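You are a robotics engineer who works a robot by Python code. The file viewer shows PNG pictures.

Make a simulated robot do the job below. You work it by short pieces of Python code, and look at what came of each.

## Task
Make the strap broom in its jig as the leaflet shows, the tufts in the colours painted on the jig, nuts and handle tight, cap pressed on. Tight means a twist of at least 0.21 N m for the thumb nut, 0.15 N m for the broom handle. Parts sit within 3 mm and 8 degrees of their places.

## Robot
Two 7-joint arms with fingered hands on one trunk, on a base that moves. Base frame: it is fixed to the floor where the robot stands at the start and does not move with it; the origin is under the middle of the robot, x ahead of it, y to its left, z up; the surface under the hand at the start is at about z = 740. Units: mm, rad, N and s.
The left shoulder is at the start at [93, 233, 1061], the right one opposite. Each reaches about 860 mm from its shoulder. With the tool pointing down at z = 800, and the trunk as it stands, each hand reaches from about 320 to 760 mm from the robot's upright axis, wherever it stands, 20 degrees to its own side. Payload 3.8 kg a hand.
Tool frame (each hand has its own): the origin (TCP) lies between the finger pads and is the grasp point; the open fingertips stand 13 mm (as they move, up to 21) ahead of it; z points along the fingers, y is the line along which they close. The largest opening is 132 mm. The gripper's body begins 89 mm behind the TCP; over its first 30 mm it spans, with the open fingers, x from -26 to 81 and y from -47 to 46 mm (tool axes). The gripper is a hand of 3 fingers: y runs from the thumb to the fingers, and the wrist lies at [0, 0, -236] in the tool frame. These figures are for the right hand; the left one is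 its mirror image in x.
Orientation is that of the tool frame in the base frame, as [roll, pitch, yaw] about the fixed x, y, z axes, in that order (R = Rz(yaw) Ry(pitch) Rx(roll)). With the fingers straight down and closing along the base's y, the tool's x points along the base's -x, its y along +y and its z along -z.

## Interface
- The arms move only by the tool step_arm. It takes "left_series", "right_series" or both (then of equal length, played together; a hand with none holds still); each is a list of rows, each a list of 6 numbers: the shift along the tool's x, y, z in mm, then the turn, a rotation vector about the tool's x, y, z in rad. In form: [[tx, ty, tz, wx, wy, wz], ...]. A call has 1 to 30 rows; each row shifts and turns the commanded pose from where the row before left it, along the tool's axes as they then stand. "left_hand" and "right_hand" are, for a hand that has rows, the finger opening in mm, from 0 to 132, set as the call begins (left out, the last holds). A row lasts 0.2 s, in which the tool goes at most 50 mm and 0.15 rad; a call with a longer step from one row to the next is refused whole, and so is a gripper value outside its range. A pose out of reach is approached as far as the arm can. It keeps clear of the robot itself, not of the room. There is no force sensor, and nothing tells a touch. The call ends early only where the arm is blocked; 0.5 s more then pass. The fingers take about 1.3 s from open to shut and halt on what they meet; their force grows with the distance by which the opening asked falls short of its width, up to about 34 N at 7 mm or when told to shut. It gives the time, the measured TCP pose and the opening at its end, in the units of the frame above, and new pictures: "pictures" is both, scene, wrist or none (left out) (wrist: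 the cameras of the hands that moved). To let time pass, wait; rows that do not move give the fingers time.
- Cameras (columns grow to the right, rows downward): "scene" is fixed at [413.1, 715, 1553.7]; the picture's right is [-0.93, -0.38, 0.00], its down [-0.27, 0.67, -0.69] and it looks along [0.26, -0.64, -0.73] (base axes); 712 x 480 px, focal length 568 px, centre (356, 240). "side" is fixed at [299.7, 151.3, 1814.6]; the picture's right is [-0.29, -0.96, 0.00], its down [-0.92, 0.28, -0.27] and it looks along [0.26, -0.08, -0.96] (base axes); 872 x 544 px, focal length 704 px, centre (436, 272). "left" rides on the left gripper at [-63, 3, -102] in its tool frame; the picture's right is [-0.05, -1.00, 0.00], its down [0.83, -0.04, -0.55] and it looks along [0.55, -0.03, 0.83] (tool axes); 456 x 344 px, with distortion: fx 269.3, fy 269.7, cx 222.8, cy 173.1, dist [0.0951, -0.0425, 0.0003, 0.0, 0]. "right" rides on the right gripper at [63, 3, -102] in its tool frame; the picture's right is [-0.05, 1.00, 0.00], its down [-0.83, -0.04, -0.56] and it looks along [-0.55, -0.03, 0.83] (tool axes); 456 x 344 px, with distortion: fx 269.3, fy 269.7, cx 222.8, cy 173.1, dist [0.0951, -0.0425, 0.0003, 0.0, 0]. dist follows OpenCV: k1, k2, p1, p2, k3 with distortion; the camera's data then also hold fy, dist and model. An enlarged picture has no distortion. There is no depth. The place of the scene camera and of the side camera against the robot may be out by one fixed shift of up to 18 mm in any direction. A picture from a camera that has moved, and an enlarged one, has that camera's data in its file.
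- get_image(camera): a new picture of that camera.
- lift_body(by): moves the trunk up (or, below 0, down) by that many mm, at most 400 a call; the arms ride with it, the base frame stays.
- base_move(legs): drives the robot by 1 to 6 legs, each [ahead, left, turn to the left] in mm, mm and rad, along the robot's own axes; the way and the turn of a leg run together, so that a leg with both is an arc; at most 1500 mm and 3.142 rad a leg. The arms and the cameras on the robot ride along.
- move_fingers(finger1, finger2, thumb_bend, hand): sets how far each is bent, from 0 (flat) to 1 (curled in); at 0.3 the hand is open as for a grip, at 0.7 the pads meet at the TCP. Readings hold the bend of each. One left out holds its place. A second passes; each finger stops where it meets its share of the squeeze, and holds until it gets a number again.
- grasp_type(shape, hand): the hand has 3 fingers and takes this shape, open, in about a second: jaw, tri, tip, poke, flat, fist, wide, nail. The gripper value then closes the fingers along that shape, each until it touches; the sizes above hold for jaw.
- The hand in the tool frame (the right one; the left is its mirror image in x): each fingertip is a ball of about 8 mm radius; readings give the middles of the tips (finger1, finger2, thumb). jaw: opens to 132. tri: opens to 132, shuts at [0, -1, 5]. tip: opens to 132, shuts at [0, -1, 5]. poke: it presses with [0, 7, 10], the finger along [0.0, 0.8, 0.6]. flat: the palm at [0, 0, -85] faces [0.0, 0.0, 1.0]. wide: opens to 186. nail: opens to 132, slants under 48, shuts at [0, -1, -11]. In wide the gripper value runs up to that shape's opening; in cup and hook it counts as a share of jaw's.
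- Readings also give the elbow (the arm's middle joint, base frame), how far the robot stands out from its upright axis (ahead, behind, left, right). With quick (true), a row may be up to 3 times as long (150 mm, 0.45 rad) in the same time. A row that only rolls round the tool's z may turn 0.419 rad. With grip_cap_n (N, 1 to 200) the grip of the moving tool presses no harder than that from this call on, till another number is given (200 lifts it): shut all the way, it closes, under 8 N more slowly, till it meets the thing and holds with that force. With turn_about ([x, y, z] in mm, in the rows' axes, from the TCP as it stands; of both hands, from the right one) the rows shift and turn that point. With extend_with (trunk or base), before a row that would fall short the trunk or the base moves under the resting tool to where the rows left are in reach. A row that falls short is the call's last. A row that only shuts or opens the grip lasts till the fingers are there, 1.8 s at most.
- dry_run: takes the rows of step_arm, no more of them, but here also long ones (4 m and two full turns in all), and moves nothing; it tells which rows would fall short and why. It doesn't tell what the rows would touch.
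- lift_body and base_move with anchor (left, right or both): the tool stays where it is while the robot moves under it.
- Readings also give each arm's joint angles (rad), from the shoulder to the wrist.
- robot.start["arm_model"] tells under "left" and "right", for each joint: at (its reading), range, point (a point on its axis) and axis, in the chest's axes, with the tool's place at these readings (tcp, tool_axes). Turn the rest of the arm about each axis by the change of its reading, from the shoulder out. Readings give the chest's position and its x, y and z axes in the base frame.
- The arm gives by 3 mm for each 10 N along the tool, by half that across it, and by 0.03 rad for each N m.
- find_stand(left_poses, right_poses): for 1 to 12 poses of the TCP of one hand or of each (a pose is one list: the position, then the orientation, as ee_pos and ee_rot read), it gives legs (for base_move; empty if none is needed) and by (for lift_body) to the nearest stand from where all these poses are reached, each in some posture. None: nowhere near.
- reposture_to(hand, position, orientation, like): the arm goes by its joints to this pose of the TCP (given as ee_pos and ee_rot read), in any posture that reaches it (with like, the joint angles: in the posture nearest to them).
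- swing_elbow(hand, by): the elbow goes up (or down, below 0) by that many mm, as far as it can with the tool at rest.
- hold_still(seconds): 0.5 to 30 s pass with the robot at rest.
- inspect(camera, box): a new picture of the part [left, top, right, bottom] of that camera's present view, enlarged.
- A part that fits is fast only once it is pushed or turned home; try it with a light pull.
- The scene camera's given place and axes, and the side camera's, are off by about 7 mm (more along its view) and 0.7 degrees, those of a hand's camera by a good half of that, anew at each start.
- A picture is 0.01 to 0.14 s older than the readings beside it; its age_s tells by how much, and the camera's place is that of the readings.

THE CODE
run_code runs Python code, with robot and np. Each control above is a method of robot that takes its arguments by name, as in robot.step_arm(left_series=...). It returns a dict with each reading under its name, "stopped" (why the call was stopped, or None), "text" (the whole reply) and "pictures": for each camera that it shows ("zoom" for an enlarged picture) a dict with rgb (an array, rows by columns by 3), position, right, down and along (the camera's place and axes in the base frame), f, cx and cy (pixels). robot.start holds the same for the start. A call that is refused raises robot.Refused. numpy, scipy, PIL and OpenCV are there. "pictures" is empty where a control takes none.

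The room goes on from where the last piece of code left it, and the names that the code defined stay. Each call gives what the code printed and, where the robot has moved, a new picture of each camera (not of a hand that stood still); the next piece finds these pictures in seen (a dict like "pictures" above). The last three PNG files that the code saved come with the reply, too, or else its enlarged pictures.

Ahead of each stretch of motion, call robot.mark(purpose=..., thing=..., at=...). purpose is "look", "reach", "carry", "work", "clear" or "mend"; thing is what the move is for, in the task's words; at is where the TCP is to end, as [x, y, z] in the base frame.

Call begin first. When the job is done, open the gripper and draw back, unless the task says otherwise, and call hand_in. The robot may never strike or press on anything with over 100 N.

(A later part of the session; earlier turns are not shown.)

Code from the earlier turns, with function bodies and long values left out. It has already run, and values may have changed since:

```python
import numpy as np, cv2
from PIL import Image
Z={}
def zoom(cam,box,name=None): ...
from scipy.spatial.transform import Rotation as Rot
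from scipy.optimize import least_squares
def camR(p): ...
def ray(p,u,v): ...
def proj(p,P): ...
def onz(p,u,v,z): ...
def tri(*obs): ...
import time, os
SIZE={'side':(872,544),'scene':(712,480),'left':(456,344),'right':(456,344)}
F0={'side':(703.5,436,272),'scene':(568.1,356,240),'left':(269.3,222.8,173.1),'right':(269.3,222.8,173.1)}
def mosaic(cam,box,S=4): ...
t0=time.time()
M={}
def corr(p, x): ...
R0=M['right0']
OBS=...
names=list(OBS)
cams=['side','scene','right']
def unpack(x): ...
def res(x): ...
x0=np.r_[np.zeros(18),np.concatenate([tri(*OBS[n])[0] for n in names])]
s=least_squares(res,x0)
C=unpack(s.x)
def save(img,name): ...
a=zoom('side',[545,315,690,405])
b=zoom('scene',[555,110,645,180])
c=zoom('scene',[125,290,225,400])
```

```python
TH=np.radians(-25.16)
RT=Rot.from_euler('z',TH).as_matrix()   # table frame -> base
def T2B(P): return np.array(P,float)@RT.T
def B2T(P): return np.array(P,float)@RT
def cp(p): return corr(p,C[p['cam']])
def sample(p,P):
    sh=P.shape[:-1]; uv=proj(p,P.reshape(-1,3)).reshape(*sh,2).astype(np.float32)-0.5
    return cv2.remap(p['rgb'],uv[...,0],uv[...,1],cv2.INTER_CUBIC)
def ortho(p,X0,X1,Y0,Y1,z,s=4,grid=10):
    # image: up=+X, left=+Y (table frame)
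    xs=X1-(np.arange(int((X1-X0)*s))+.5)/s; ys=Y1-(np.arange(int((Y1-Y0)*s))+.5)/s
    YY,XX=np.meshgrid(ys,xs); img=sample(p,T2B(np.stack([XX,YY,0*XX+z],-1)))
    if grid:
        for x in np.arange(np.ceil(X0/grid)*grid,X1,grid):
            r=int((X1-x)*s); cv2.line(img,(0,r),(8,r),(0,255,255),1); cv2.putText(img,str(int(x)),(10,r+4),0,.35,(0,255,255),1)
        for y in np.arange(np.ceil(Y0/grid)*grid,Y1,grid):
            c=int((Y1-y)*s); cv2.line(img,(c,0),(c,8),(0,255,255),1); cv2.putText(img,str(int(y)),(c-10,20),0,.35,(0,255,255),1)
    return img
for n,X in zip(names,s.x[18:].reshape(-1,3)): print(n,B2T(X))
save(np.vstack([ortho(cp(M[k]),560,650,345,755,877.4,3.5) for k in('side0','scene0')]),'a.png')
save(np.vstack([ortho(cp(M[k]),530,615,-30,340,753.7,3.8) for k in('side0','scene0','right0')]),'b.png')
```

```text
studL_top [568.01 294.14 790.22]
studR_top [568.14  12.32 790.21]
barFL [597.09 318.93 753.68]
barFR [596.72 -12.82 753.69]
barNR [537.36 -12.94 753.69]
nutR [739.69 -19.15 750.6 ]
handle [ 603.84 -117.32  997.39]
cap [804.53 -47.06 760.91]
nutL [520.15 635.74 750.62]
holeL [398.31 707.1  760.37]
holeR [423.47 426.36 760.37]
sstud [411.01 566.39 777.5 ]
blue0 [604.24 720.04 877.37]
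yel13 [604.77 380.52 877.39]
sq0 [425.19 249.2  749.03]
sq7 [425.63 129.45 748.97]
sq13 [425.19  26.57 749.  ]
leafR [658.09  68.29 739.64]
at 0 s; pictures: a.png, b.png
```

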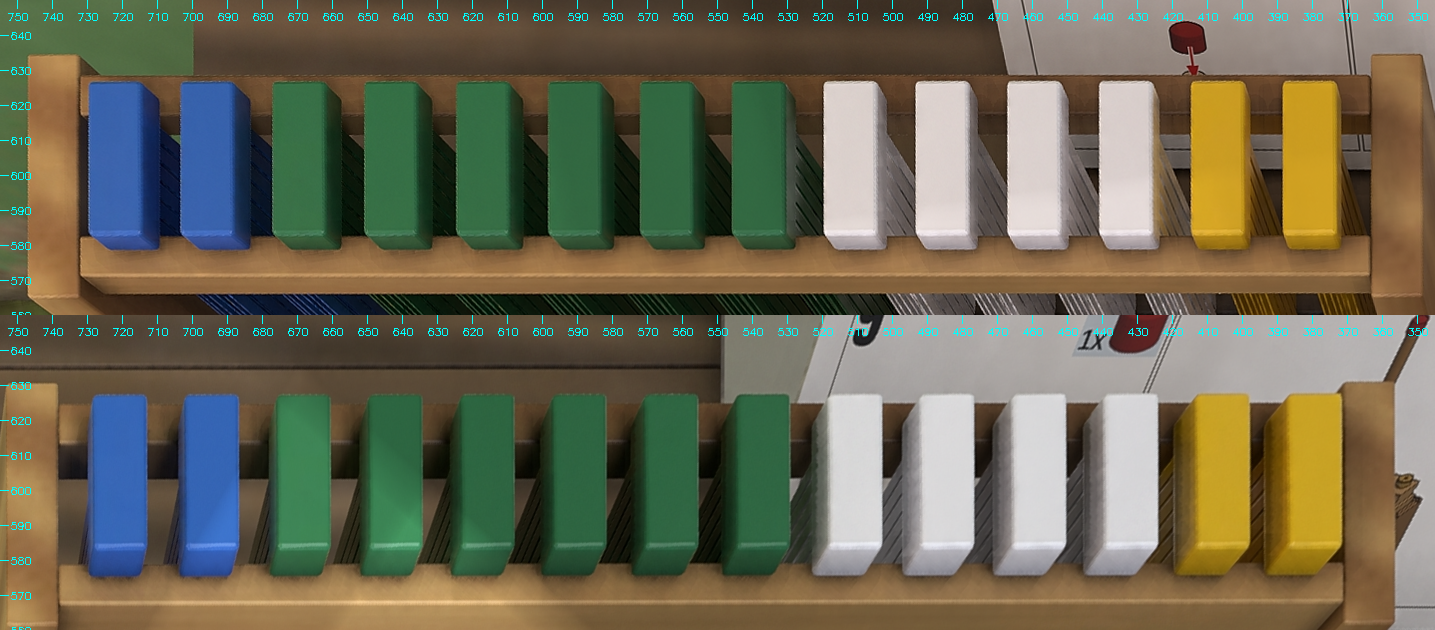

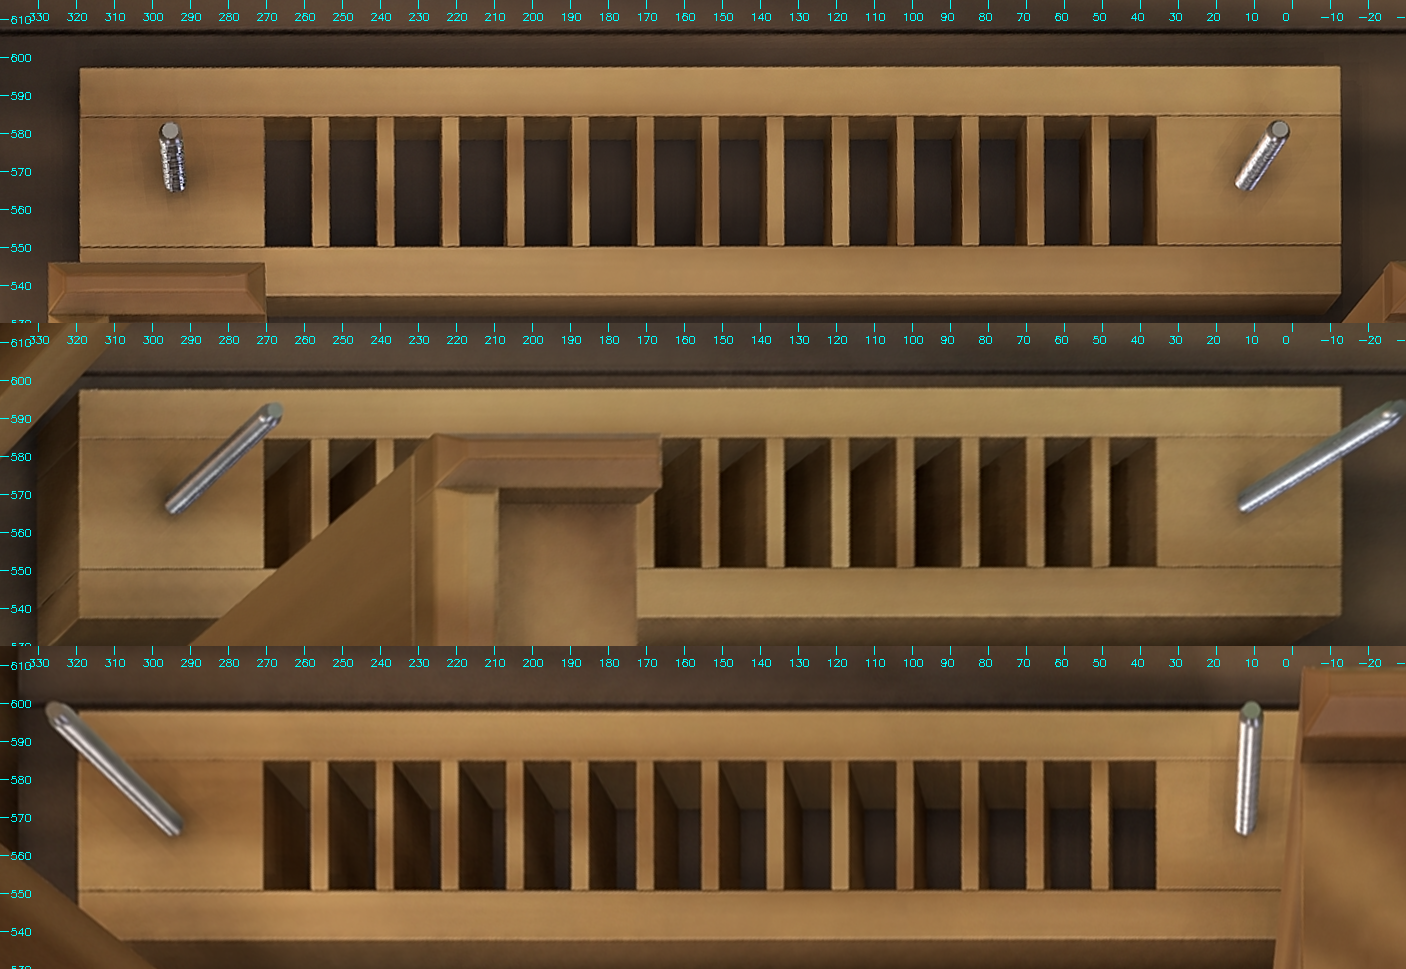

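```python
def frontal(p,X,Y0,Y1,z0,z1,s=4,grid=10):
    zs=z1-(np.arange(int((z1-z0)*s))+.5)/s; ys=Y1-(np.arange(int((Y1-Y0)*s))+.5)/s
    YY,ZZ=np.meshgrid(ys,zs); img=sample(p,T2B(np.stack([0*YY+X,YY,ZZ],-1)))
    for x in np.arange(np.ceil(z0/grid)*grid,z1,grid):
        r=int((z1-x)*s); cv2.line(img,(0,r),(8,r),(0,255,255),1); cv2.putText(img,str(int(x)),(10,r+4),0,.35,(0,255,255),1)
    for y in np.arange(np.ceil(Y0/grid)*grid,Y1,grid):
        c=int((Y1-y)*s); cv2.line(img,(c,0),(c,8),(0,255,255),1); cv2.putText(img,str(int(y)),(c-10,20),0,.35,(0,255,255),1)
    return img
save(np.hstack([frontal(cp(M[k]),590,350,520,735,890,4) for k in('side0','scene0')]),'a.png')
save(np.vstack([ortho(cp(M[k]),410,515,-55,330,868,3.6) for k in('side0','scene0','right0')]),'b.png')
save(np.vstack([ortho(cp(M[k]),360,460,385,750,760.4,3.6) for k in('side0','scene0')]),'c.png')
```

```text
at 0 s; pictures: a.png, b.png, c.png
```

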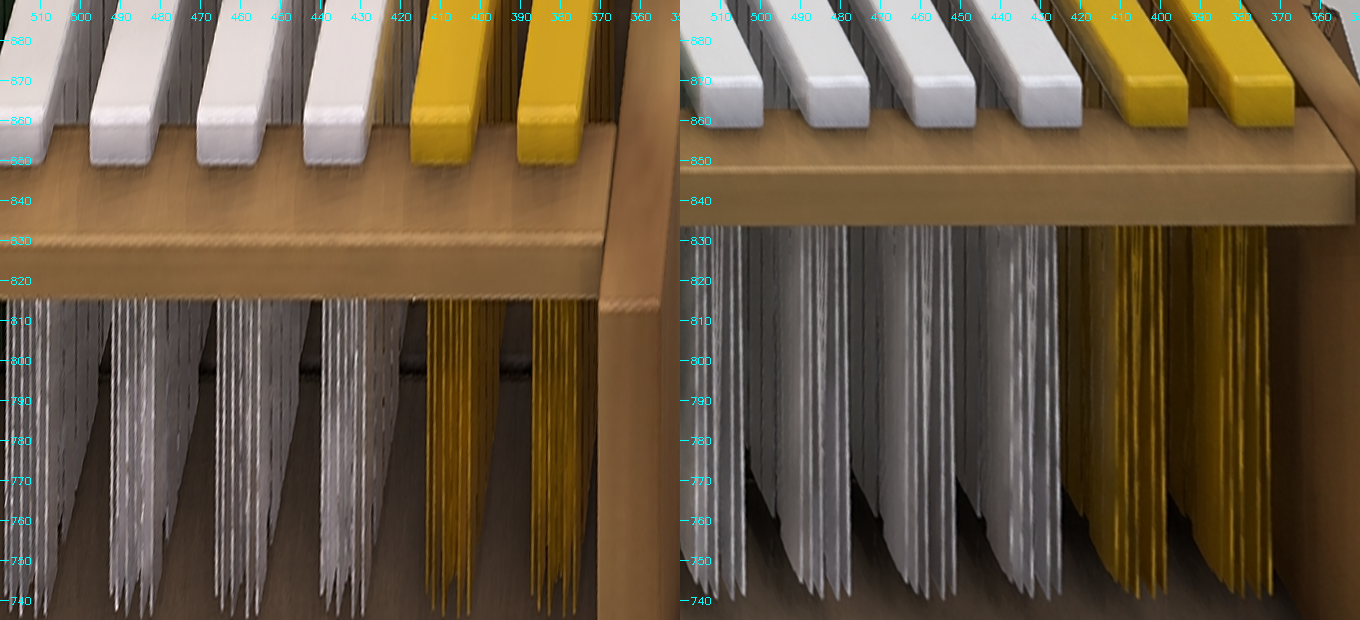

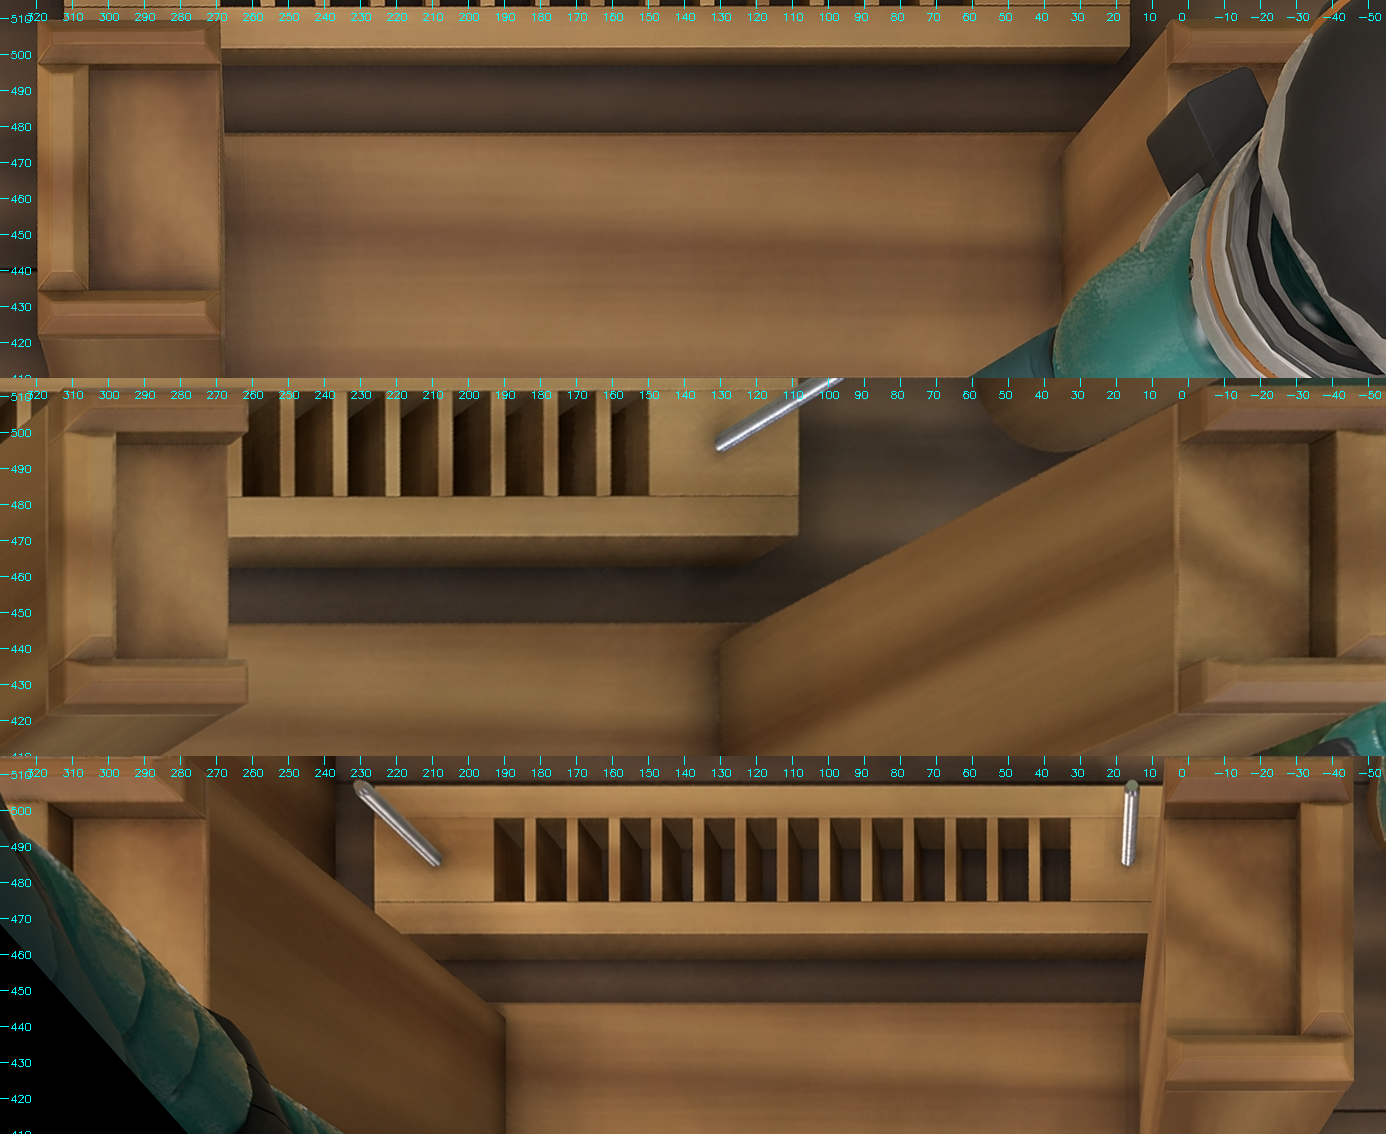

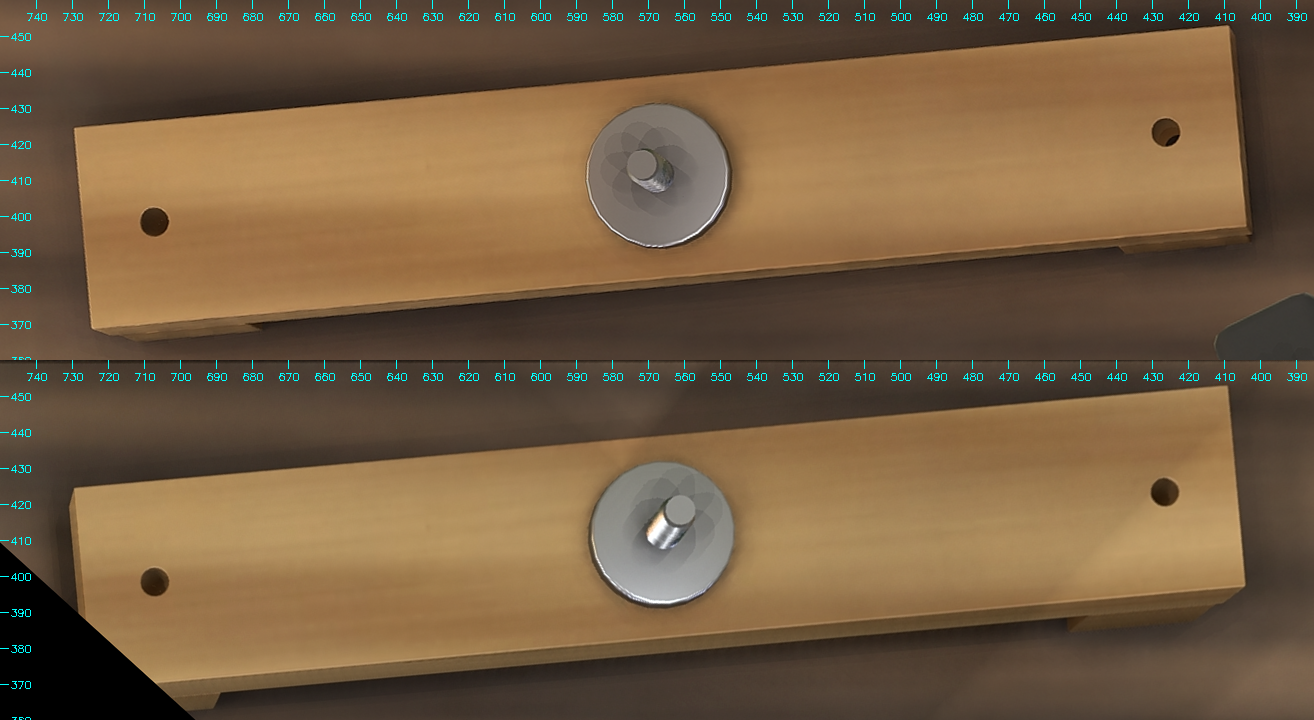

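```python
S0=robot.start['pictures']
for k in S0: S0[k]['cam']=k
C['left']=np.zeros(6)
save(np.hstack([ortho(cp(S0[k]),-400,900,-500,1200,0,0.4,100) for k in('side','left')]),'a.png')
save(np.hstack([ortho(cp(S0[k]),200,1000,-400,1000,740,0.5,50) for k in('side','scene')]),'b.png')
def Rdown(yawT):
    # tool z down, tool y at table-frame heading yawT (deg; 0 = +X_T)
    a=np.radians(yawT)+TH; y=np.array([np.cos(a),np.sin(a),0]); z=np.array([0,0,-1.]); return np.stack([np.cross(y,z),y,z],1)
def pose6(PT,yaw): return list(map(float,T2B(PT)))+list(map(float,Rot.from_matrix(Rdown(yaw)).as_euler('xyz')))
L=[pose6(p,0) for p in([604,720,870],[604,720,1010],[604,380,1010],[466,250,1030],[466,27,1030],[466,27,890],[411,566,750])]
Rr=[pose6([567,153,750],0),pose6([466,138,900],0),pose6([740,-19,750],90),pose6([804,-47,755],90),pose6([604,-117,1040],90),pose6([466,138,1190],90)]
print(robot.find_stand(left_poses=L)['text'])
print(robot.find_stand(right_poses=Rr)['text'])
print(robot.find_stand(left_poses=L,right_poses=Rr[:3])['text'])
print(robot.find_stand(left_poses=L,right_poses=Rr)['text'])
```

```text
legs: [[225.0, 75.0, 0.0], [0.0, 0.0, -1.047]]
by: 0.0
legs: [[150.0, 0.0, 0.0]]
by: 0.0
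legs: None
by: None
legs: None
by: None
at 0 s; pictures: scene, side, a.png, b.png
```

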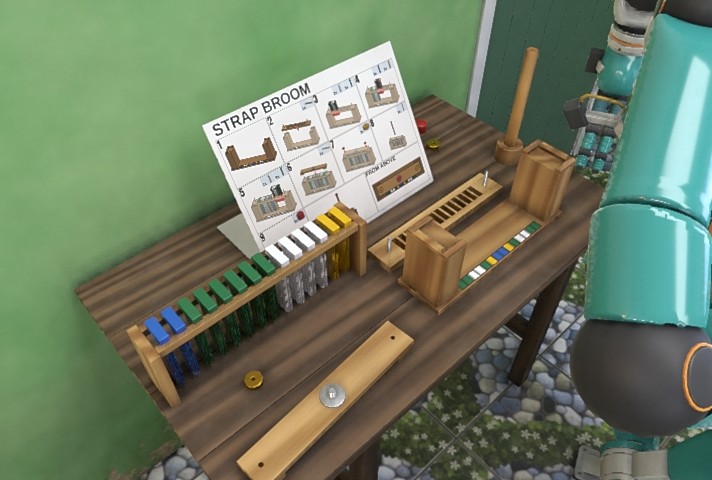

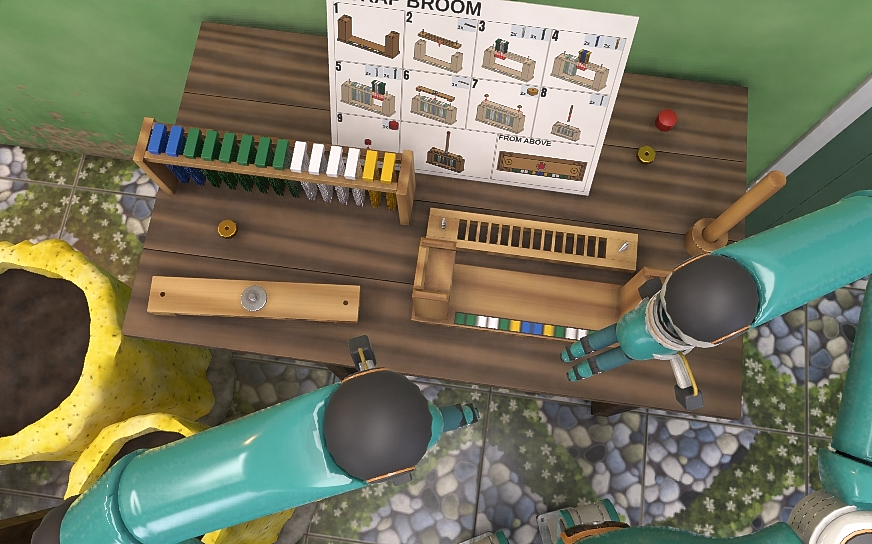

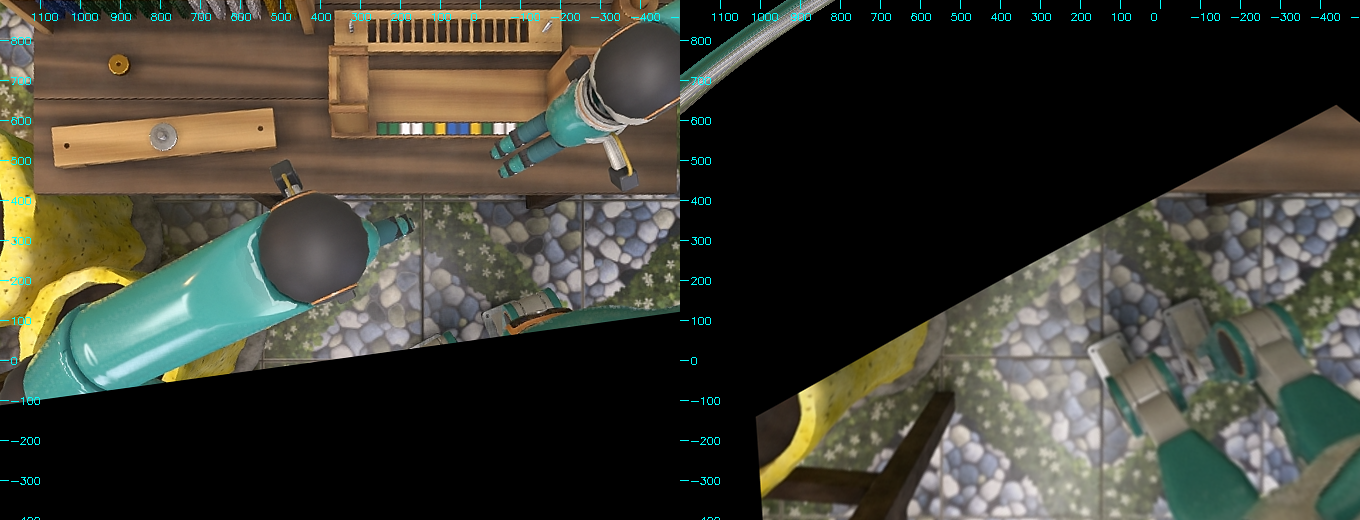

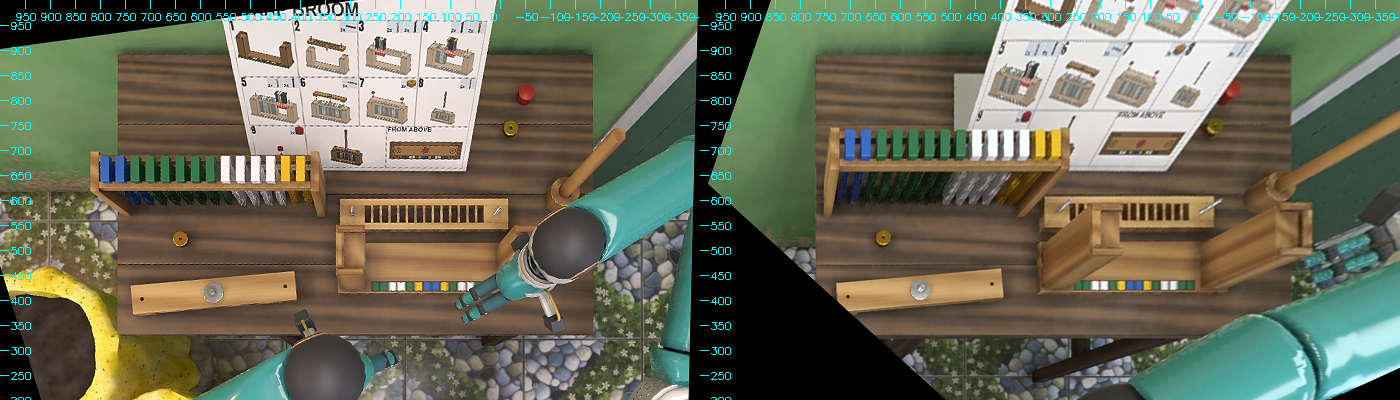

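```python
AM=robot.start['arm_model']
def fk(side,q):
    m=AM[side]; R=np.eye(3); t=np.zeros(3); pts=[];axs=[]
    for i in range(7):
        a=np.array(m['axis'][i]);a=a/np.linalg.norm(a);p=np.array(m['point'][i])
        pts.append(R@p+t);axs.append(R@a)
        Ri=cv2.Rodrigues(a*(q[i]-m['at'][i]))[0]
        t=t+R@(p-Ri@p); R=R@Ri
    return R@np.array(m['tcp'])+t, R@np.array(m['tool_axes']).T, np.array(pts),np.array(axs)
CH_P=np.array(robot.start['chest position']);CH_R=np.array(robot.start['chest axes']).T
p_,R_,pts,_=fk('left',robot.start['left_joint angles']); print(CH_R@p_+CH_P,(CH_R@R_),pts@CH_R.T+CH_P)
def chest_at(XT,YT,head,dz=0,dx=0):
    Rb=Rot.from_euler('z',np.radians(head)+TH).as_matrix()
    return T2B([XT,YT,0])+Rb@(CH_P+[dx,0,dz]),Rb@CH_R
def ik(side,P,R,ch,q0=None,marg=0.0,w=0.02):
    cP,cR=ch; Pc=cR.T@(P-cP); Rc=cR.T@R
    rg=np.array(AM[side]['range']); 
    if q0 is None:q0=np.array(AM[side]['at'])
    q0=np.clip(q0,rg[:,0]+marg+1e-3,rg[:,1]-marg-1e-3)
    mid=rg.mean(1);half=(rg[:,1]-rg[:,0])/2
    def f(q):
        p,Rr,_,_=fk(side,q)
        return np.r_[(p-Pc),300*cv2.Rodrigues(Rr@Rc.T)[0].ravel(),w*20*((q-mid)/half)**4]
    s=least_squares(f,q0,bounds=(rg[:,0]+marg,rg[:,1]-marg),max_nfev=60)
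    e=np.linalg.norm(f(s.x)[:6]); mg=np.minimum(s.x-rg[:,0],rg[:,1]-s.x)
    return s.x,e,mg
Lp=[([604,720,870],0),([604,720,1010],0),([604,380,1010],0),([466,250,1030],0),([466,27,1030],0),([466,27,890],0),([411,566,750],5),([466,138,950],0)]
Rp=[([567,153,750],180),([466,138,900],180),([740,-19,750],90),([804,-47,755],90),([604,-117,1040],90),([466,138,1190],90)]
for st in[(70,250,0),(70,300,-10),(100,250,0)]:
    ch=chest_at(*st);print(st)
    for P,y in Lp:
        q,e,mg=ik('left',T2B(P),Rdown(y),ch); print('  L',P,q,round(e,1),mg.min().round(2))
    for P,y in Rp:
        q,e,mg=ik('right',T2B(P),Rdown(y),ch); print('  R',P,q,round(e,1),mg.min().round(2))
```

```text
[ 330.85  171.13 1098.03] [[-1. -0.  0.]
 [-0.  1.  0.]
 [-0.  0. -1.]] [[  64.28  174.3  1039.28]
 [  93.2   233.1  1060.86]
 [ 156.4   298.68 1093.48]
 [ 313.92  432.02 1189.38]
 [ 334.08  354.09 1248.26]
 [ 330.71  170.94 1334.34]
 [ 330.69  171.03 1279.33]]
(70, 250, 0)
  L [604, 720, 870] [ 1.42  1.55 -0.73  1.44 -1.53  1.71 -2.86] 0.0 0.14
  L [604, 720, 1010] [ 2.04  1.57 -1.14  1.27 -1.43  1.93 -2.92] 0.0 0.08
  L [604, 380, 1010] [ 2.09  0.95 -0.93  1.52 -1.43  2.   -2.04] 0.0 0.0
  L [466, 250, 1030] [ 2.23  0.7  -0.91  1.79 -1.23  1.97 -1.44] 0.0 0.04
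  L [466, 27, 1030] [ 2.55  0.06 -1.11  0.91 -1.33  1.84 -1.67] 0.0 0.16
  L [466, 27, 890] [ 2.49  0.11 -1.52  1.16 -1.16  1.44 -1.61] 0.0 0.48
  L [411, 566, 750] [ 0.61  1.55 -0.26  2.4  -1.74  1.5  -2.03] 0.0 0.11
  L [466, 138, 950] [ 2.39  0.47 -1.3   1.6  -1.25  1.61 -1.48] 0.0 0.39
  R [567, 153, 750] [ 1.62  0.86 -1.06  1.8   1.34 -1.64 -1.89] 0.0 0.36
  R [466, 138, 900] [ 1.94  1.09 -1.03  2.19  1.78 -1.72 -1.57] 0.0 0.28
  R [740, -19, 750] [ 1.67  0.83 -0.91  0.92  1.27 -1.61 -1.17] 0.0 0.4
  R [804, -47, 755] [ 1.88  0.58 -0.83  0.19  1.12 -1.48 -1.58] 18.5 0.15
  R [604, -117, 1040] [ 2.11  1.45 -1.06  1.42  1.77 -2.   -1.04] 0.0 0.0
  R [466, 138, 1190] [ 2.81  1.07 -1.37  1.54  2.32 -2.   -0.31] 0.0 0.01
(70, 300, -10)
  L [604, 720, 870] [ 0.65  1.68  0.02  1.65 -1.48  1.7  -2.71] 0.0 0.29
  L [604, 720, 1010] [ 1.83  1.85 -0.96  1.52 -1.32  1.91 -2.76] 0.0 0.1
  L [604, 380, 1010] [ 2.27  1.17 -1.25  1.66 -1.23  1.81 -1.92] 0.0 0.2
  L [466, 250, 1030] [ 2.27  0.79 -0.98  1.83 -1.18  1.9  -1.31] 0.0 0.11
  L [466, 27, 1030] [ 2.51  0.1  -1.11  0.85 -1.38  1.87 -1.61] 0.0 0.14
  L [466, 27, 890] [ 2.43  0.16 -1.51  1.12 -1.2   1.47 -1.53] 0.0 0.53
  L [411, 566, 750] [-0.28  1.93  0.41  2.51 -1.72  1.09 -1.77] 0.0 0.0
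  L [466, 138, 950] [ 2.36  0.53 -1.3   1.6  -1.26  1.62 -1.36] 0.0 0.38
  R [567, 153, 750] [ 1.73  0.76 -1.16  1.66  1.37 -1.59 -2.06] 0.0 0.42
  R [466, 138, 900] [ 1.88  0.97 -0.95  2.08  1.71 -1.82 -1.76] 0.0 0.19
  R [740, -19, 750] [ 1.91  0.42 -0.79  0.19  1.06 -1.51 -1.6 ] 2.6 0.15
  R [804, -47, 755] [ 1.91  0.45 -0.78  0.19  1.04 -1.41 -1.63] 54.9 0.15
  R [604, -117, 1040] [ 2.19  1.19 -1.11  1.12  1.66 -2.   -1.27] 0.0 0.01
  R [466, 138, 1190] [ 2.79  0.99 -1.38  1.44  2.28 -2.   -0.52] 0.0 0.01
(100, 250, 0)
  L [604, 720, 870] [ 1.17  1.57 -0.43  1.57 -1.55  1.75 -2.82] 0.0 0.19
  L [604, 720, 1010] [ 1.93  1.66 -1.    1.41 -1.4   1.94 -2.87] 0.0 0.06
  L [604, 380, 1010] [ 2.07  0.99 -0.9   1.65 -1.37  2.01 -1.93] 0.0 0.0
  L [466, 250, 1030] [ 2.28  0.72 -0.94  1.88 -1.16  1.9  -1.35] 0.0 0.1
  L [466, 27, 1030] [ 2.58  0.1  -1.16  1.03 -1.24  1.79 -1.57] 0.0 0.21
  L [466, 27, 890] [ 2.51  0.12 -1.52  1.27 -1.15  1.41 -1.51] 0.0 0.46
  L [411, 566, 750] [ 0.56  1.74 -0.31  2.5  -1.72  1.3  -1.97] 0.0 0.01
  L [466, 138, 950] [ 2.41  0.47 -1.29  1.69 -1.23  1.59 -1.38] 0.0 0.42
  R [567, 153, 750] [ 1.6   0.89 -1.07  1.92  1.34 -1.65 -1.8 ] 0.0 0.36
  R [466, 138, 900] [ 1.99  1.12 -1.07  2.3   1.82 -1.67 -1.49] 0.0 0.22
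  R [740, -19, 750] [ 1.63  0.95 -0.96  1.15  1.35 -1.59 -1.04] 0.0 0.42
  R [804, -47, 755] [ 1.78  0.68 -0.81  0.47  1.13 -1.58 -1.45] 0.0 0.43
  R [604, -117, 1040] [ 2.09  1.53 -1.04  1.55  1.83 -2.   -0.98] 0.0 0.01
  R [466, 138, 1190] [ 2.81  1.1  -1.31  1.63  2.37 -2.   -0.21] 0.0 0.01
at 0 s; pictures: none, as the robot has not moved
```

```python
for st in[(90,260,-5,100),(90,270,0,100),(90,280,-12,100)]:
    ch=chest_at(*st);print(st)
    for sd,PP in(('left',Lp),('right',Rp)):
      for P,y in PP:
        q,e,mg=ik(sd,T2B(P),Rdown(y),ch); el=B2T(ch[1]@fk(sd,q)[2][3]+ch[0]); print('  ',sd[0],P,q,round(e,1),mg.min().round(2),el.round(0))
p=zoom('left',[0,0,228,172]); p=zoom('left',[0,100,228,272])
print(robot.dry_run(left_series=[[0,0,-150,0,0,0]])['text'])
```

```text
(90, 260, -5, 100)
   l [604, 720, 870] [ 0.76  1.57 -0.28  1.61 -1.61  1.51 -2.8 ] 0.0 0.2 [ 314.  792. 1124.]
   l [604, 720, 1010] [ 0.99  1.69 -0.23  1.57 -1.47  1.79 -2.81] 0.0 0.2 [ 321.  788. 1178.]
   l [604, 380, 1010] [ 2.    1.17 -1.16  1.84 -1.39  1.7  -1.91] 0.0 0.31 [ 479.  649. 1204.]
   l [466, 250, 1030] [ 2.17  0.84 -1.15  2.07 -1.29  1.68 -1.31] 0.0 0.33 [ 515.  542. 1226.]
   l [466, 27, 1030] [ 2.49  0.2  -1.43  1.25 -1.18  1.52 -1.48] 0.0 0.48 [ 464.  326. 1270.]
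   l [466, 27, 890] [ 2.33  0.12 -1.64  1.31 -1.29  1.27 -1.44] 0.0 0.53 [ 475.  315. 1208.]
   l [411, 566, 750] [ 0.38  1.51 -0.44  2.39 -2.08  1.26 -1.94] 0.0 0.12 [ 265.  805. 1091.]
   l [466, 138, 950] [ 2.25  0.5  -1.43  1.79 -1.4   1.44 -1.3 ] 0.0 0.57 [ 517.  431. 1220.]
   r [567, 153, 750] [ 1.54  0.73 -1.22  1.68  1.19 -1.47 -1.95] 0.0 0.54 [ 433. -111. 1027.]
   r [466, 138, 900] [ 1.65  0.92 -1.01  2.23  1.46 -1.75 -1.6 ] 0.0 0.26 [ 429. -155. 1087.]
   r [740, -19, 750] [ 1.64  0.65 -1.05  0.71  1.29 -1.39 -1.26] 0.0 0.62 [ 454.  -80. 1048.]
   r [804, -47, 755] [ 1.76  0.45 -0.82  0.19  1.1  -1.3  -1.58] 33.0 0.15 [ 475.  -14. 1071.]
   r [604, -117, 1040] [ 1.93  1.43 -1.11  1.59  1.74 -1.77 -1.02] 0.0 0.24 [ 341. -245. 1212.]
   r [466, 138, 1190] [ 2.35  0.99 -0.92  1.85  2.13 -2.   -0.07] 0.0 0.01 [ 422. -124. 1289.]
(90, 270, 0, 100)
   l [604, 720, 870] [ 1.09  1.47 -0.57  1.58 -1.65  1.55 -2.77] 0.0 0.23 [ 316.  800. 1114.]
   l [604, 720, 1010] [ 1.44  1.59 -0.65  1.55 -1.49  1.79 -2.77] 0.0 0.21 [ 323.  797. 1178.]
   l [604, 380, 1010] [ 2.07  1.01 -1.21  1.73 -1.4   1.69 -1.94] 0.0 0.32 [ 471.  645. 1207.]
   l [466, 250, 1030] [ 2.13  0.67 -1.08  1.96 -1.35  1.76 -1.35] 0.0 0.25 [ 502.  540. 1205.]
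   l [466, 27, 1030] [ 2.53  0.05 -1.41  1.07 -1.17  1.54 -1.59] 0.0 0.44 [ 433.  324. 1263.]
   l [466, 27, 890] [ 2.37 -0.03 -1.64  1.13 -1.23  1.28 -1.55] 0.0 0.38 [ 444.  315. 1203.]
   l [411, 566, 750] [ 0.64  1.39 -0.61  2.36 -2.09  1.4  -1.96] 0.0 0.15 [ 254.  812. 1052.]
   l [466, 138, 950] [ 2.34  0.38 -1.5   1.66 -1.33  1.38 -1.39] 0.0 0.63 [ 490.  432. 1236.]
   r [567, 153, 750] [ 1.39  0.83 -1.07  1.79  1.13 -1.54 -1.94] 0.0 0.47 [ 435. -114. 1008.]
   r [466, 138, 900] [ 1.53  1.03 -0.9   2.32  1.46 -1.78 -1.57] 0.0 0.2 [ 437. -154. 1079.]
   r [740, -19, 750] [ 1.53  0.83 -1.    0.91  1.29 -1.4  -1.19] 0.0 0.6 [ 458. -100. 1044.]
   r [804, -47, 755] [ 1.72  0.57 -0.87  0.19  1.19 -1.32 -1.61] 18.5 0.15 [ 494.   -6. 1069.]
   r [604, -117, 1040] [ 1.82  1.59 -1.02  1.65  1.77 -1.76 -1.03] 0.0 0.24 [ 340. -242. 1213.]
   r [466, 138, 1190] [ 2.41  1.18 -1.02  1.94  2.21 -1.94 -0.08] 0.0 0.07 [ 420. -131. 1303.]
(90, 280, -12, 100)
   l [604, 720, 870] [ 0.16  1.62  0.23  1.7  -1.56  1.45 -2.74] 0.0 0.26 [ 320.  807. 1143.]
   l [604, 720, 1010] [ 0.15  1.69  0.61  1.65 -1.46  1.8  -2.75] 0.0 0.2 [ 326.  803. 1174.]
   l [604, 380, 1010] [ 1.89  1.28 -1.03  1.94 -1.39  1.74 -1.81] 0.0 0.27 [ 505.  657. 1192.]
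   l [466, 250, 1030] [ 2.11  0.91 -1.09  2.13 -1.29  1.72 -1.2 ] 0.0 0.29 [ 546.  534. 1215.]
   l [466, 27, 1030] [ 2.45  0.29 -1.42  1.3  -1.21  1.54 -1.4 ] 0.0 0.47 [ 489.  325. 1266.]
   l [466, 27, 890] [ 2.27  0.22 -1.6   1.36 -1.36  1.31 -1.35] 0.0 0.62 [ 501.  315. 1198.]
   l [411, 566, 750] [ 0.21  1.67 -0.43  2.47 -2.14  1.08 -1.74] 0.0 0.04 [ 323.  806. 1142.]
   l [466, 138, 950] [ 2.21  0.59 -1.42  1.84 -1.41  1.46 -1.21] 0.0 0.55 [ 543.  426. 1215.]
   r [567, 153, 750] [ 1.64  0.63 -1.32  1.57  1.24 -1.42 -2.04] 0.0 0.59 [ 410.  -95. 1041.]
   r [466, 138, 900] [ 1.83  0.89 -1.21  2.14  1.51 -1.6  -1.7 ] 0.0 0.37 [ 398. -153. 1129.]
   r [740, -19, 750] [ 1.81  0.34 -1.22  0.19  1.45 -1.3  -1.55] 6.9 0.16 [ 444.    5. 1066.]
   r [804, -47, 755] [ 1.79  0.36 -0.81  0.19  1.05 -1.26 -1.59] 57.4 0.16 [ 444.   -5. 1073.]
   r [604, -117, 1040] [ 1.98  1.23 -1.1   1.42  1.68 -1.81 -1.11] 0.0 0.2 [ 332. -219. 1204.]
   r [466, 138, 1190] [ 2.36  0.91 -0.94  1.77  2.08 -1.99 -0.2 ] 0.0 0.01 [ 389. -117. 1291.]
left hand would fall short: row 1 (row 1: joint 1, 6 at its end (1 is at the shoulder); short by 50.0 mm and 0.0 rad; the last pose is in reach with the trunk moved by 50.0 mm; with extend_with the robot looks for a place from which the rows are in reach)
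left fingertips at the last pose, as now bent (base frame): [[342.0, 245.0, 1243.0], [318.0, 245.0, 1243.0], [331.0, 96.0, 1244.0]]
at 0 s; pictures: scene, side, 094_zoom.png, 095_zoom.png
```

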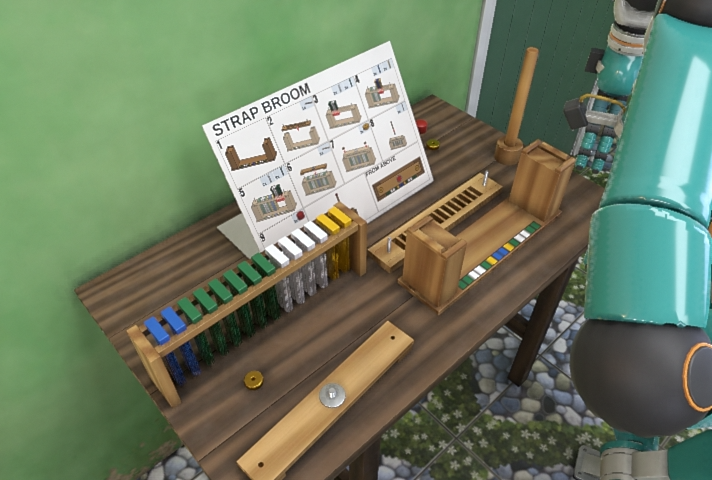

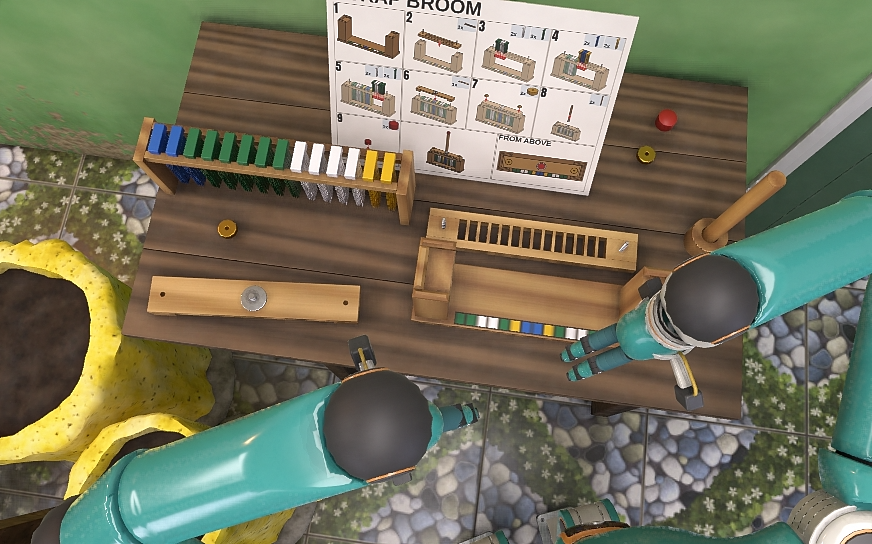

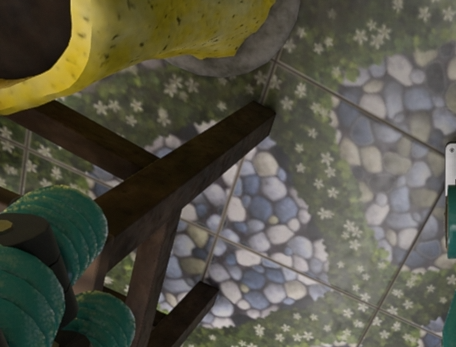

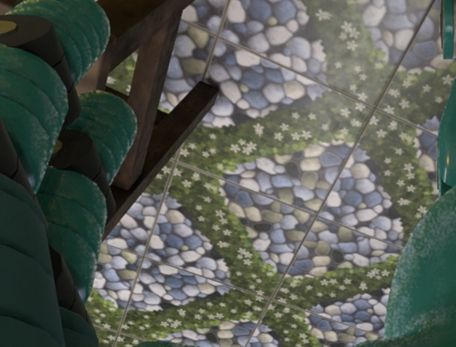

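```python
LOG=[]
def show(r,sides=('left','right')):
    print('t',r['t'],'stopped',r['stopped'])
    for sd in sides:
        P=np.array(r[sd+'_ee_pos']);R=Rot.from_euler('xyz',r[sd+'_ee_rot']).as_matrix(); RTl=RT.T@R
        print(' ',sd,'T',B2T(P),'yaw %.2f'%np.degrees(np.arctan2(RTl[1,1],RTl[0,1])),'zdir',(RTl[:2,2]*1000).round(1),'open',r[sd+'_opening'],'q',np.array(r[sd+'_joint angles']))
    LOG.append(r)
goal=T2B([85,250,0])
robot.mark(purpose='reach',thing='slotted bar',at=list(map(float,T2B([567,153,755]))))
r=robot.lift_body(by=100); print(r['text']); LOG.append(r)
M['right1']=mosaic('right',[60,20,380,330],3); M['right1']['r']=r
```

```text
t: 1.8
left_ee_pos: [331.8, 169.8, 1196.3]
left_ee_rot: [-3.139, 0.0, -3.141]
left_opening: 131.7
left_shape: jaw
left_bend: [0.3, 0.3, 0.3]
left_fingertips: [[-12.0, 74.7, 5.3], [11.2, 73.5, 5.6], [0.1, -75.6, 3.8]]
left_joint angles: [2.005, 1.196, -0.813, 1.993, -0.935, 2.005, -0.094]
left_elbow: [282.3, 431.5, 1291.4]
right_ee_pos: [355.0, -112.6, 1109.1]
right_ee_rot: [3.141, -0.005, 3.141]
right_opening: 132.0
right_shape: jaw
right_bend: [0.3, 0.3, 0.3]
right_fingertips: [[11.6, 73.9, 4.9], [-12.1, 74.1, 5.3], [0.1, -75.2, 3.6]]
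right_joint angles: [1.794, 0.963, -0.791, 2.056, 1.96, -1.95, 0.028]
right_elbow: [333.6, -382.8, 1225.6]
trunk travel left (down, up): [-450.0, 32.0]
robot x, y, heading: [2.2, -3.9, -0.0]
stands out: [421.0, 280.0, 502.0, 458.0]
chest position: [9.2, -0.4, 1155.5]
chest axes: [[0.9646, 0.0, -0.2636], [0.0, 1.0, 0.0], [0.2636, 0.0, 0.9646]]
at 2 s; pictures: scene, right, left, side, 105_zoom.png, 106_zoom.png, 107_zoom.png
```

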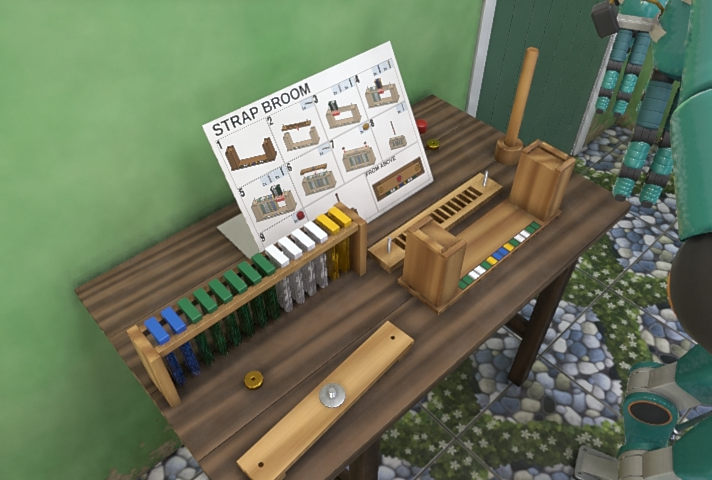

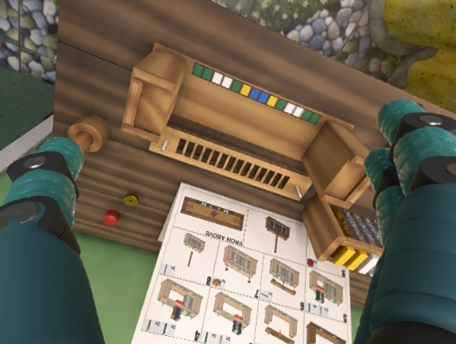

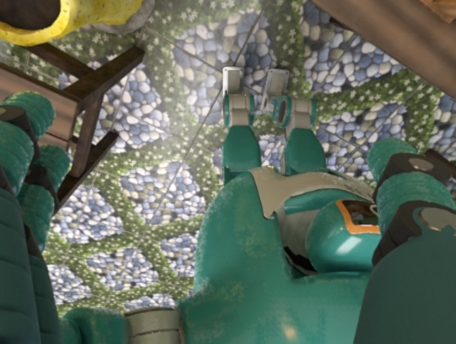

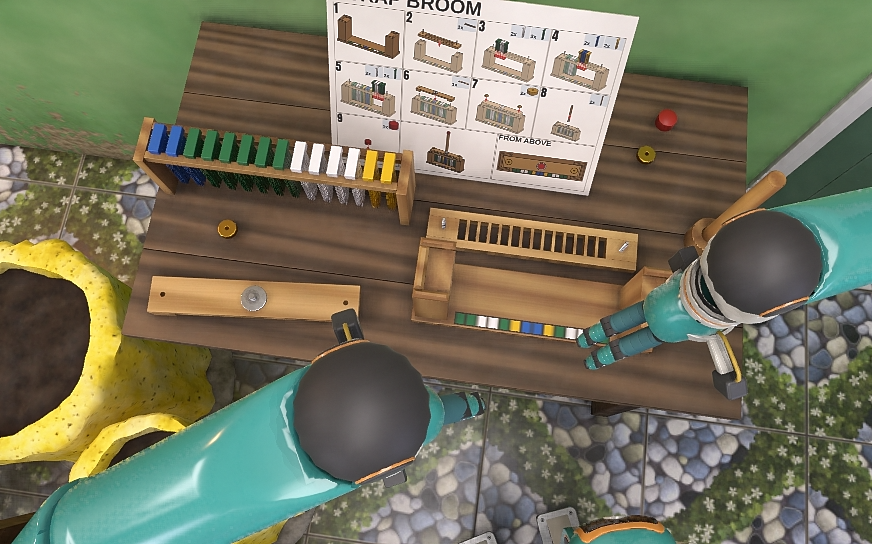

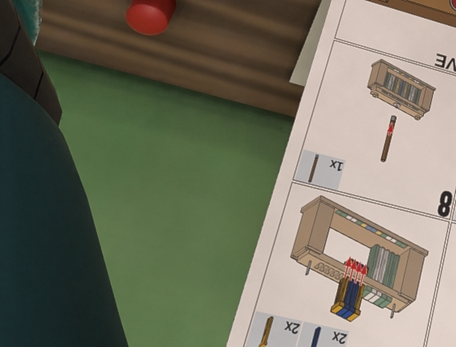

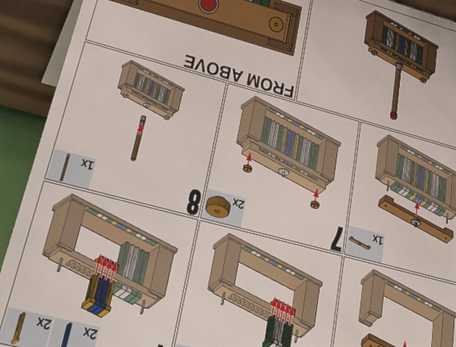

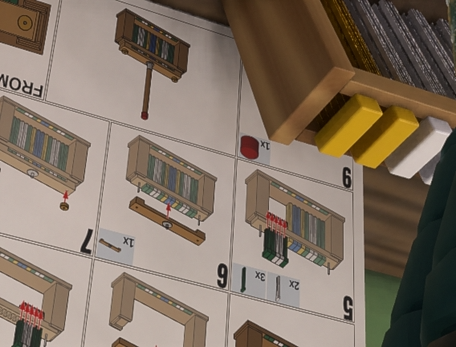

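```python
CH_P=np.array(r['chest position']);CH_R=np.array(r['chest axes']).T
st=(115,255,-3)
ch=chest_at(*st)
for sd,PP in(('left',Lp),('right',Rp)):
  for P,y in PP:
    q,e,mg=ik(sd,T2B(P),Rdown(y),ch); el=B2T(ch[1]@fk(sd,q)[2][3]+ch[0]); print('  ',sd[0],P,q,round(e,1),mg.min().round(2),el.round(0))
th=np.radians(st[2])+TH
A=np.array([[np.sin(th)/th,-(1-np.cos(th))/th],[(1-np.cos(th))/th,np.sin(th)/th]])
v=np.linalg.solve(A,T2B([st[0],st[1],0])[:2]); print(v,th)
r=robot.base_move(legs=[[float(v[0]),float(v[1]),float(th)]]); print(r['text']); show(r)
print(B2T(list(r['robot x, y, heading'][:2])+[0]))
def tiny(): save(np.zeros((8,8,3),np.uint8),'a.png')
M['right2']=mosaic('right',[40,0,400,330],3); M['right2']['r']=r
tiny()
```

```text
l [604, 720, 870] [ 0.84  1.44 -0.59  1.52 -1.65  1.52 -2.83] 0.0 0.17 [ 312.  783. 1125.]
   l [604, 720, 1010] [ 1.14  1.57 -0.65  1.51 -1.49  1.75 -2.83] 0.0 0.17 [ 317.  781. 1191.]
   l [604, 380, 1010] [ 1.85  1.06 -1.3   1.75 -1.37  1.59 -1.98] 0.0 0.41 [ 458.  641. 1233.]
   l [466, 250, 1030] [ 1.89  0.73 -1.12  2.01 -1.34  1.69 -1.38] 0.0 0.32 [ 495.  545. 1225.]
   l [466, 27, 1030] [ 2.36  0.12 -1.55  1.19 -1.02  1.4  -1.61] 0.0 0.52 [ 430.  322. 1301.]
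   l [466, 27, 890] [ 2.03  0.02 -1.54  1.22 -1.38  1.33 -1.5 ] 0.0 0.42 [ 457.  318. 1193.]
   l [411, 566, 750] [ 0.41  1.41 -0.68  2.31 -2.09  1.3  -2.  ] 0.0 0.2 [ 249.  799. 1081.]
   l [466, 138, 950] [ 2.05  0.41 -1.47  1.72 -1.37  1.37 -1.38] 0.0 0.63 [ 493.  431. 1239.]
   r [567, 153, 750] [ 1.4   0.69 -1.38  1.63  1.27 -1.34 -1.93] 0.0 0.67 [ 439. -106. 1064.]
   r [466, 138, 900] [ 1.46  0.9  -1.12  2.2   1.46 -1.65 -1.61] 0.0 0.32 [ 426. -158. 1117.]
   r [740, -19, 750] [ 1.45  0.56 -1.21  0.57  1.44 -1.31 -1.32] 0.0 0.54 [ 455.  -62. 1068.]
   r [804, -47, 755] [ 1.53  0.43 -1.24  0.19  1.52 -1.23 -1.56] 40.6 0.16 [ 466.  -15. 1078.]
   r [604, -117, 1040] [ 1.66  1.38 -1.1   1.57  1.74 -1.73 -1.02] 0.0 0.27 [ 339. -245. 1223.]
   r [466, 138, 1190] [ 2.23  1.05 -1.14  1.87  2.18 -1.82 -0.18] 0.0 0.18 [ 390. -137. 1335.]
[163.5  230.46] -0.4914847173616032
t: 4.9
left_ee_pos: [581.6, 184.6, 1198.6]
left_ee_rot: [-3.14, 0.002, 2.656]
left_opening: 131.7
left_shape: jaw
left_bend: [0.3, 0.3, 0.3]
left_fingertips: [[-12.0, 74.7, 5.3], [11.2, 73.5, 5.6], [0.1, -75.6, 3.8]]
left_joint angles: [2.009, 1.197, -0.812, 1.993, -0.934, 2.007, -0.094]
left_elbow: [660.9, 439.4, 1292.0]
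right_ee_pos: [472.1, -77.4, 1108.9]
right_ee_rot: [3.141, -0.002, 2.652]
right_opening: 132.0
right_shape: jaw
right_bend: [0.3, 0.3, 0.3]
right_fingertips: [[11.6, 73.9, 4.9], [-12.1, 74.1, 5.3], [0.1, -75.2, 3.6]]
right_joint angles: [1.796, 0.963, -0.791, 2.056, 1.958, -1.95, 0.028]
right_elbow: [322.5, -308.1, 1224.5]
trunk travel left (down, up): [-450.0, 32.0]
robot x, y, heading: [209.5, 187.4, -0.488]
stands out: [419.0, 280.0, 502.0, 457.0]
chest position: [217.1, 185.6, 1155.3]
chest axes: [[0.8528, -0.4515, -0.2625], [0.4679, 0.8838, -0.0001], [0.232, -0.1228, 0.9649]]
t 4.9 stopped None
  left T [ 447.94  414.35 1198.6 ] yaw 87.34 zdir [ 1.9 -1.7] open 131.7 q [ 2.01  1.2  -0.81  1.99 -0.93  2.01 -0.09]
  right T [ 460.22  130.66 1108.9 ] yaw 87.11 zdir [-2.   0.7] open 132.0 q [ 1.8   0.96 -0.79  2.06  1.96 -1.95  0.03]
[109.95 258.69   0.  ]
at 5 s; pictures: scene, right, left, side, a.png
```

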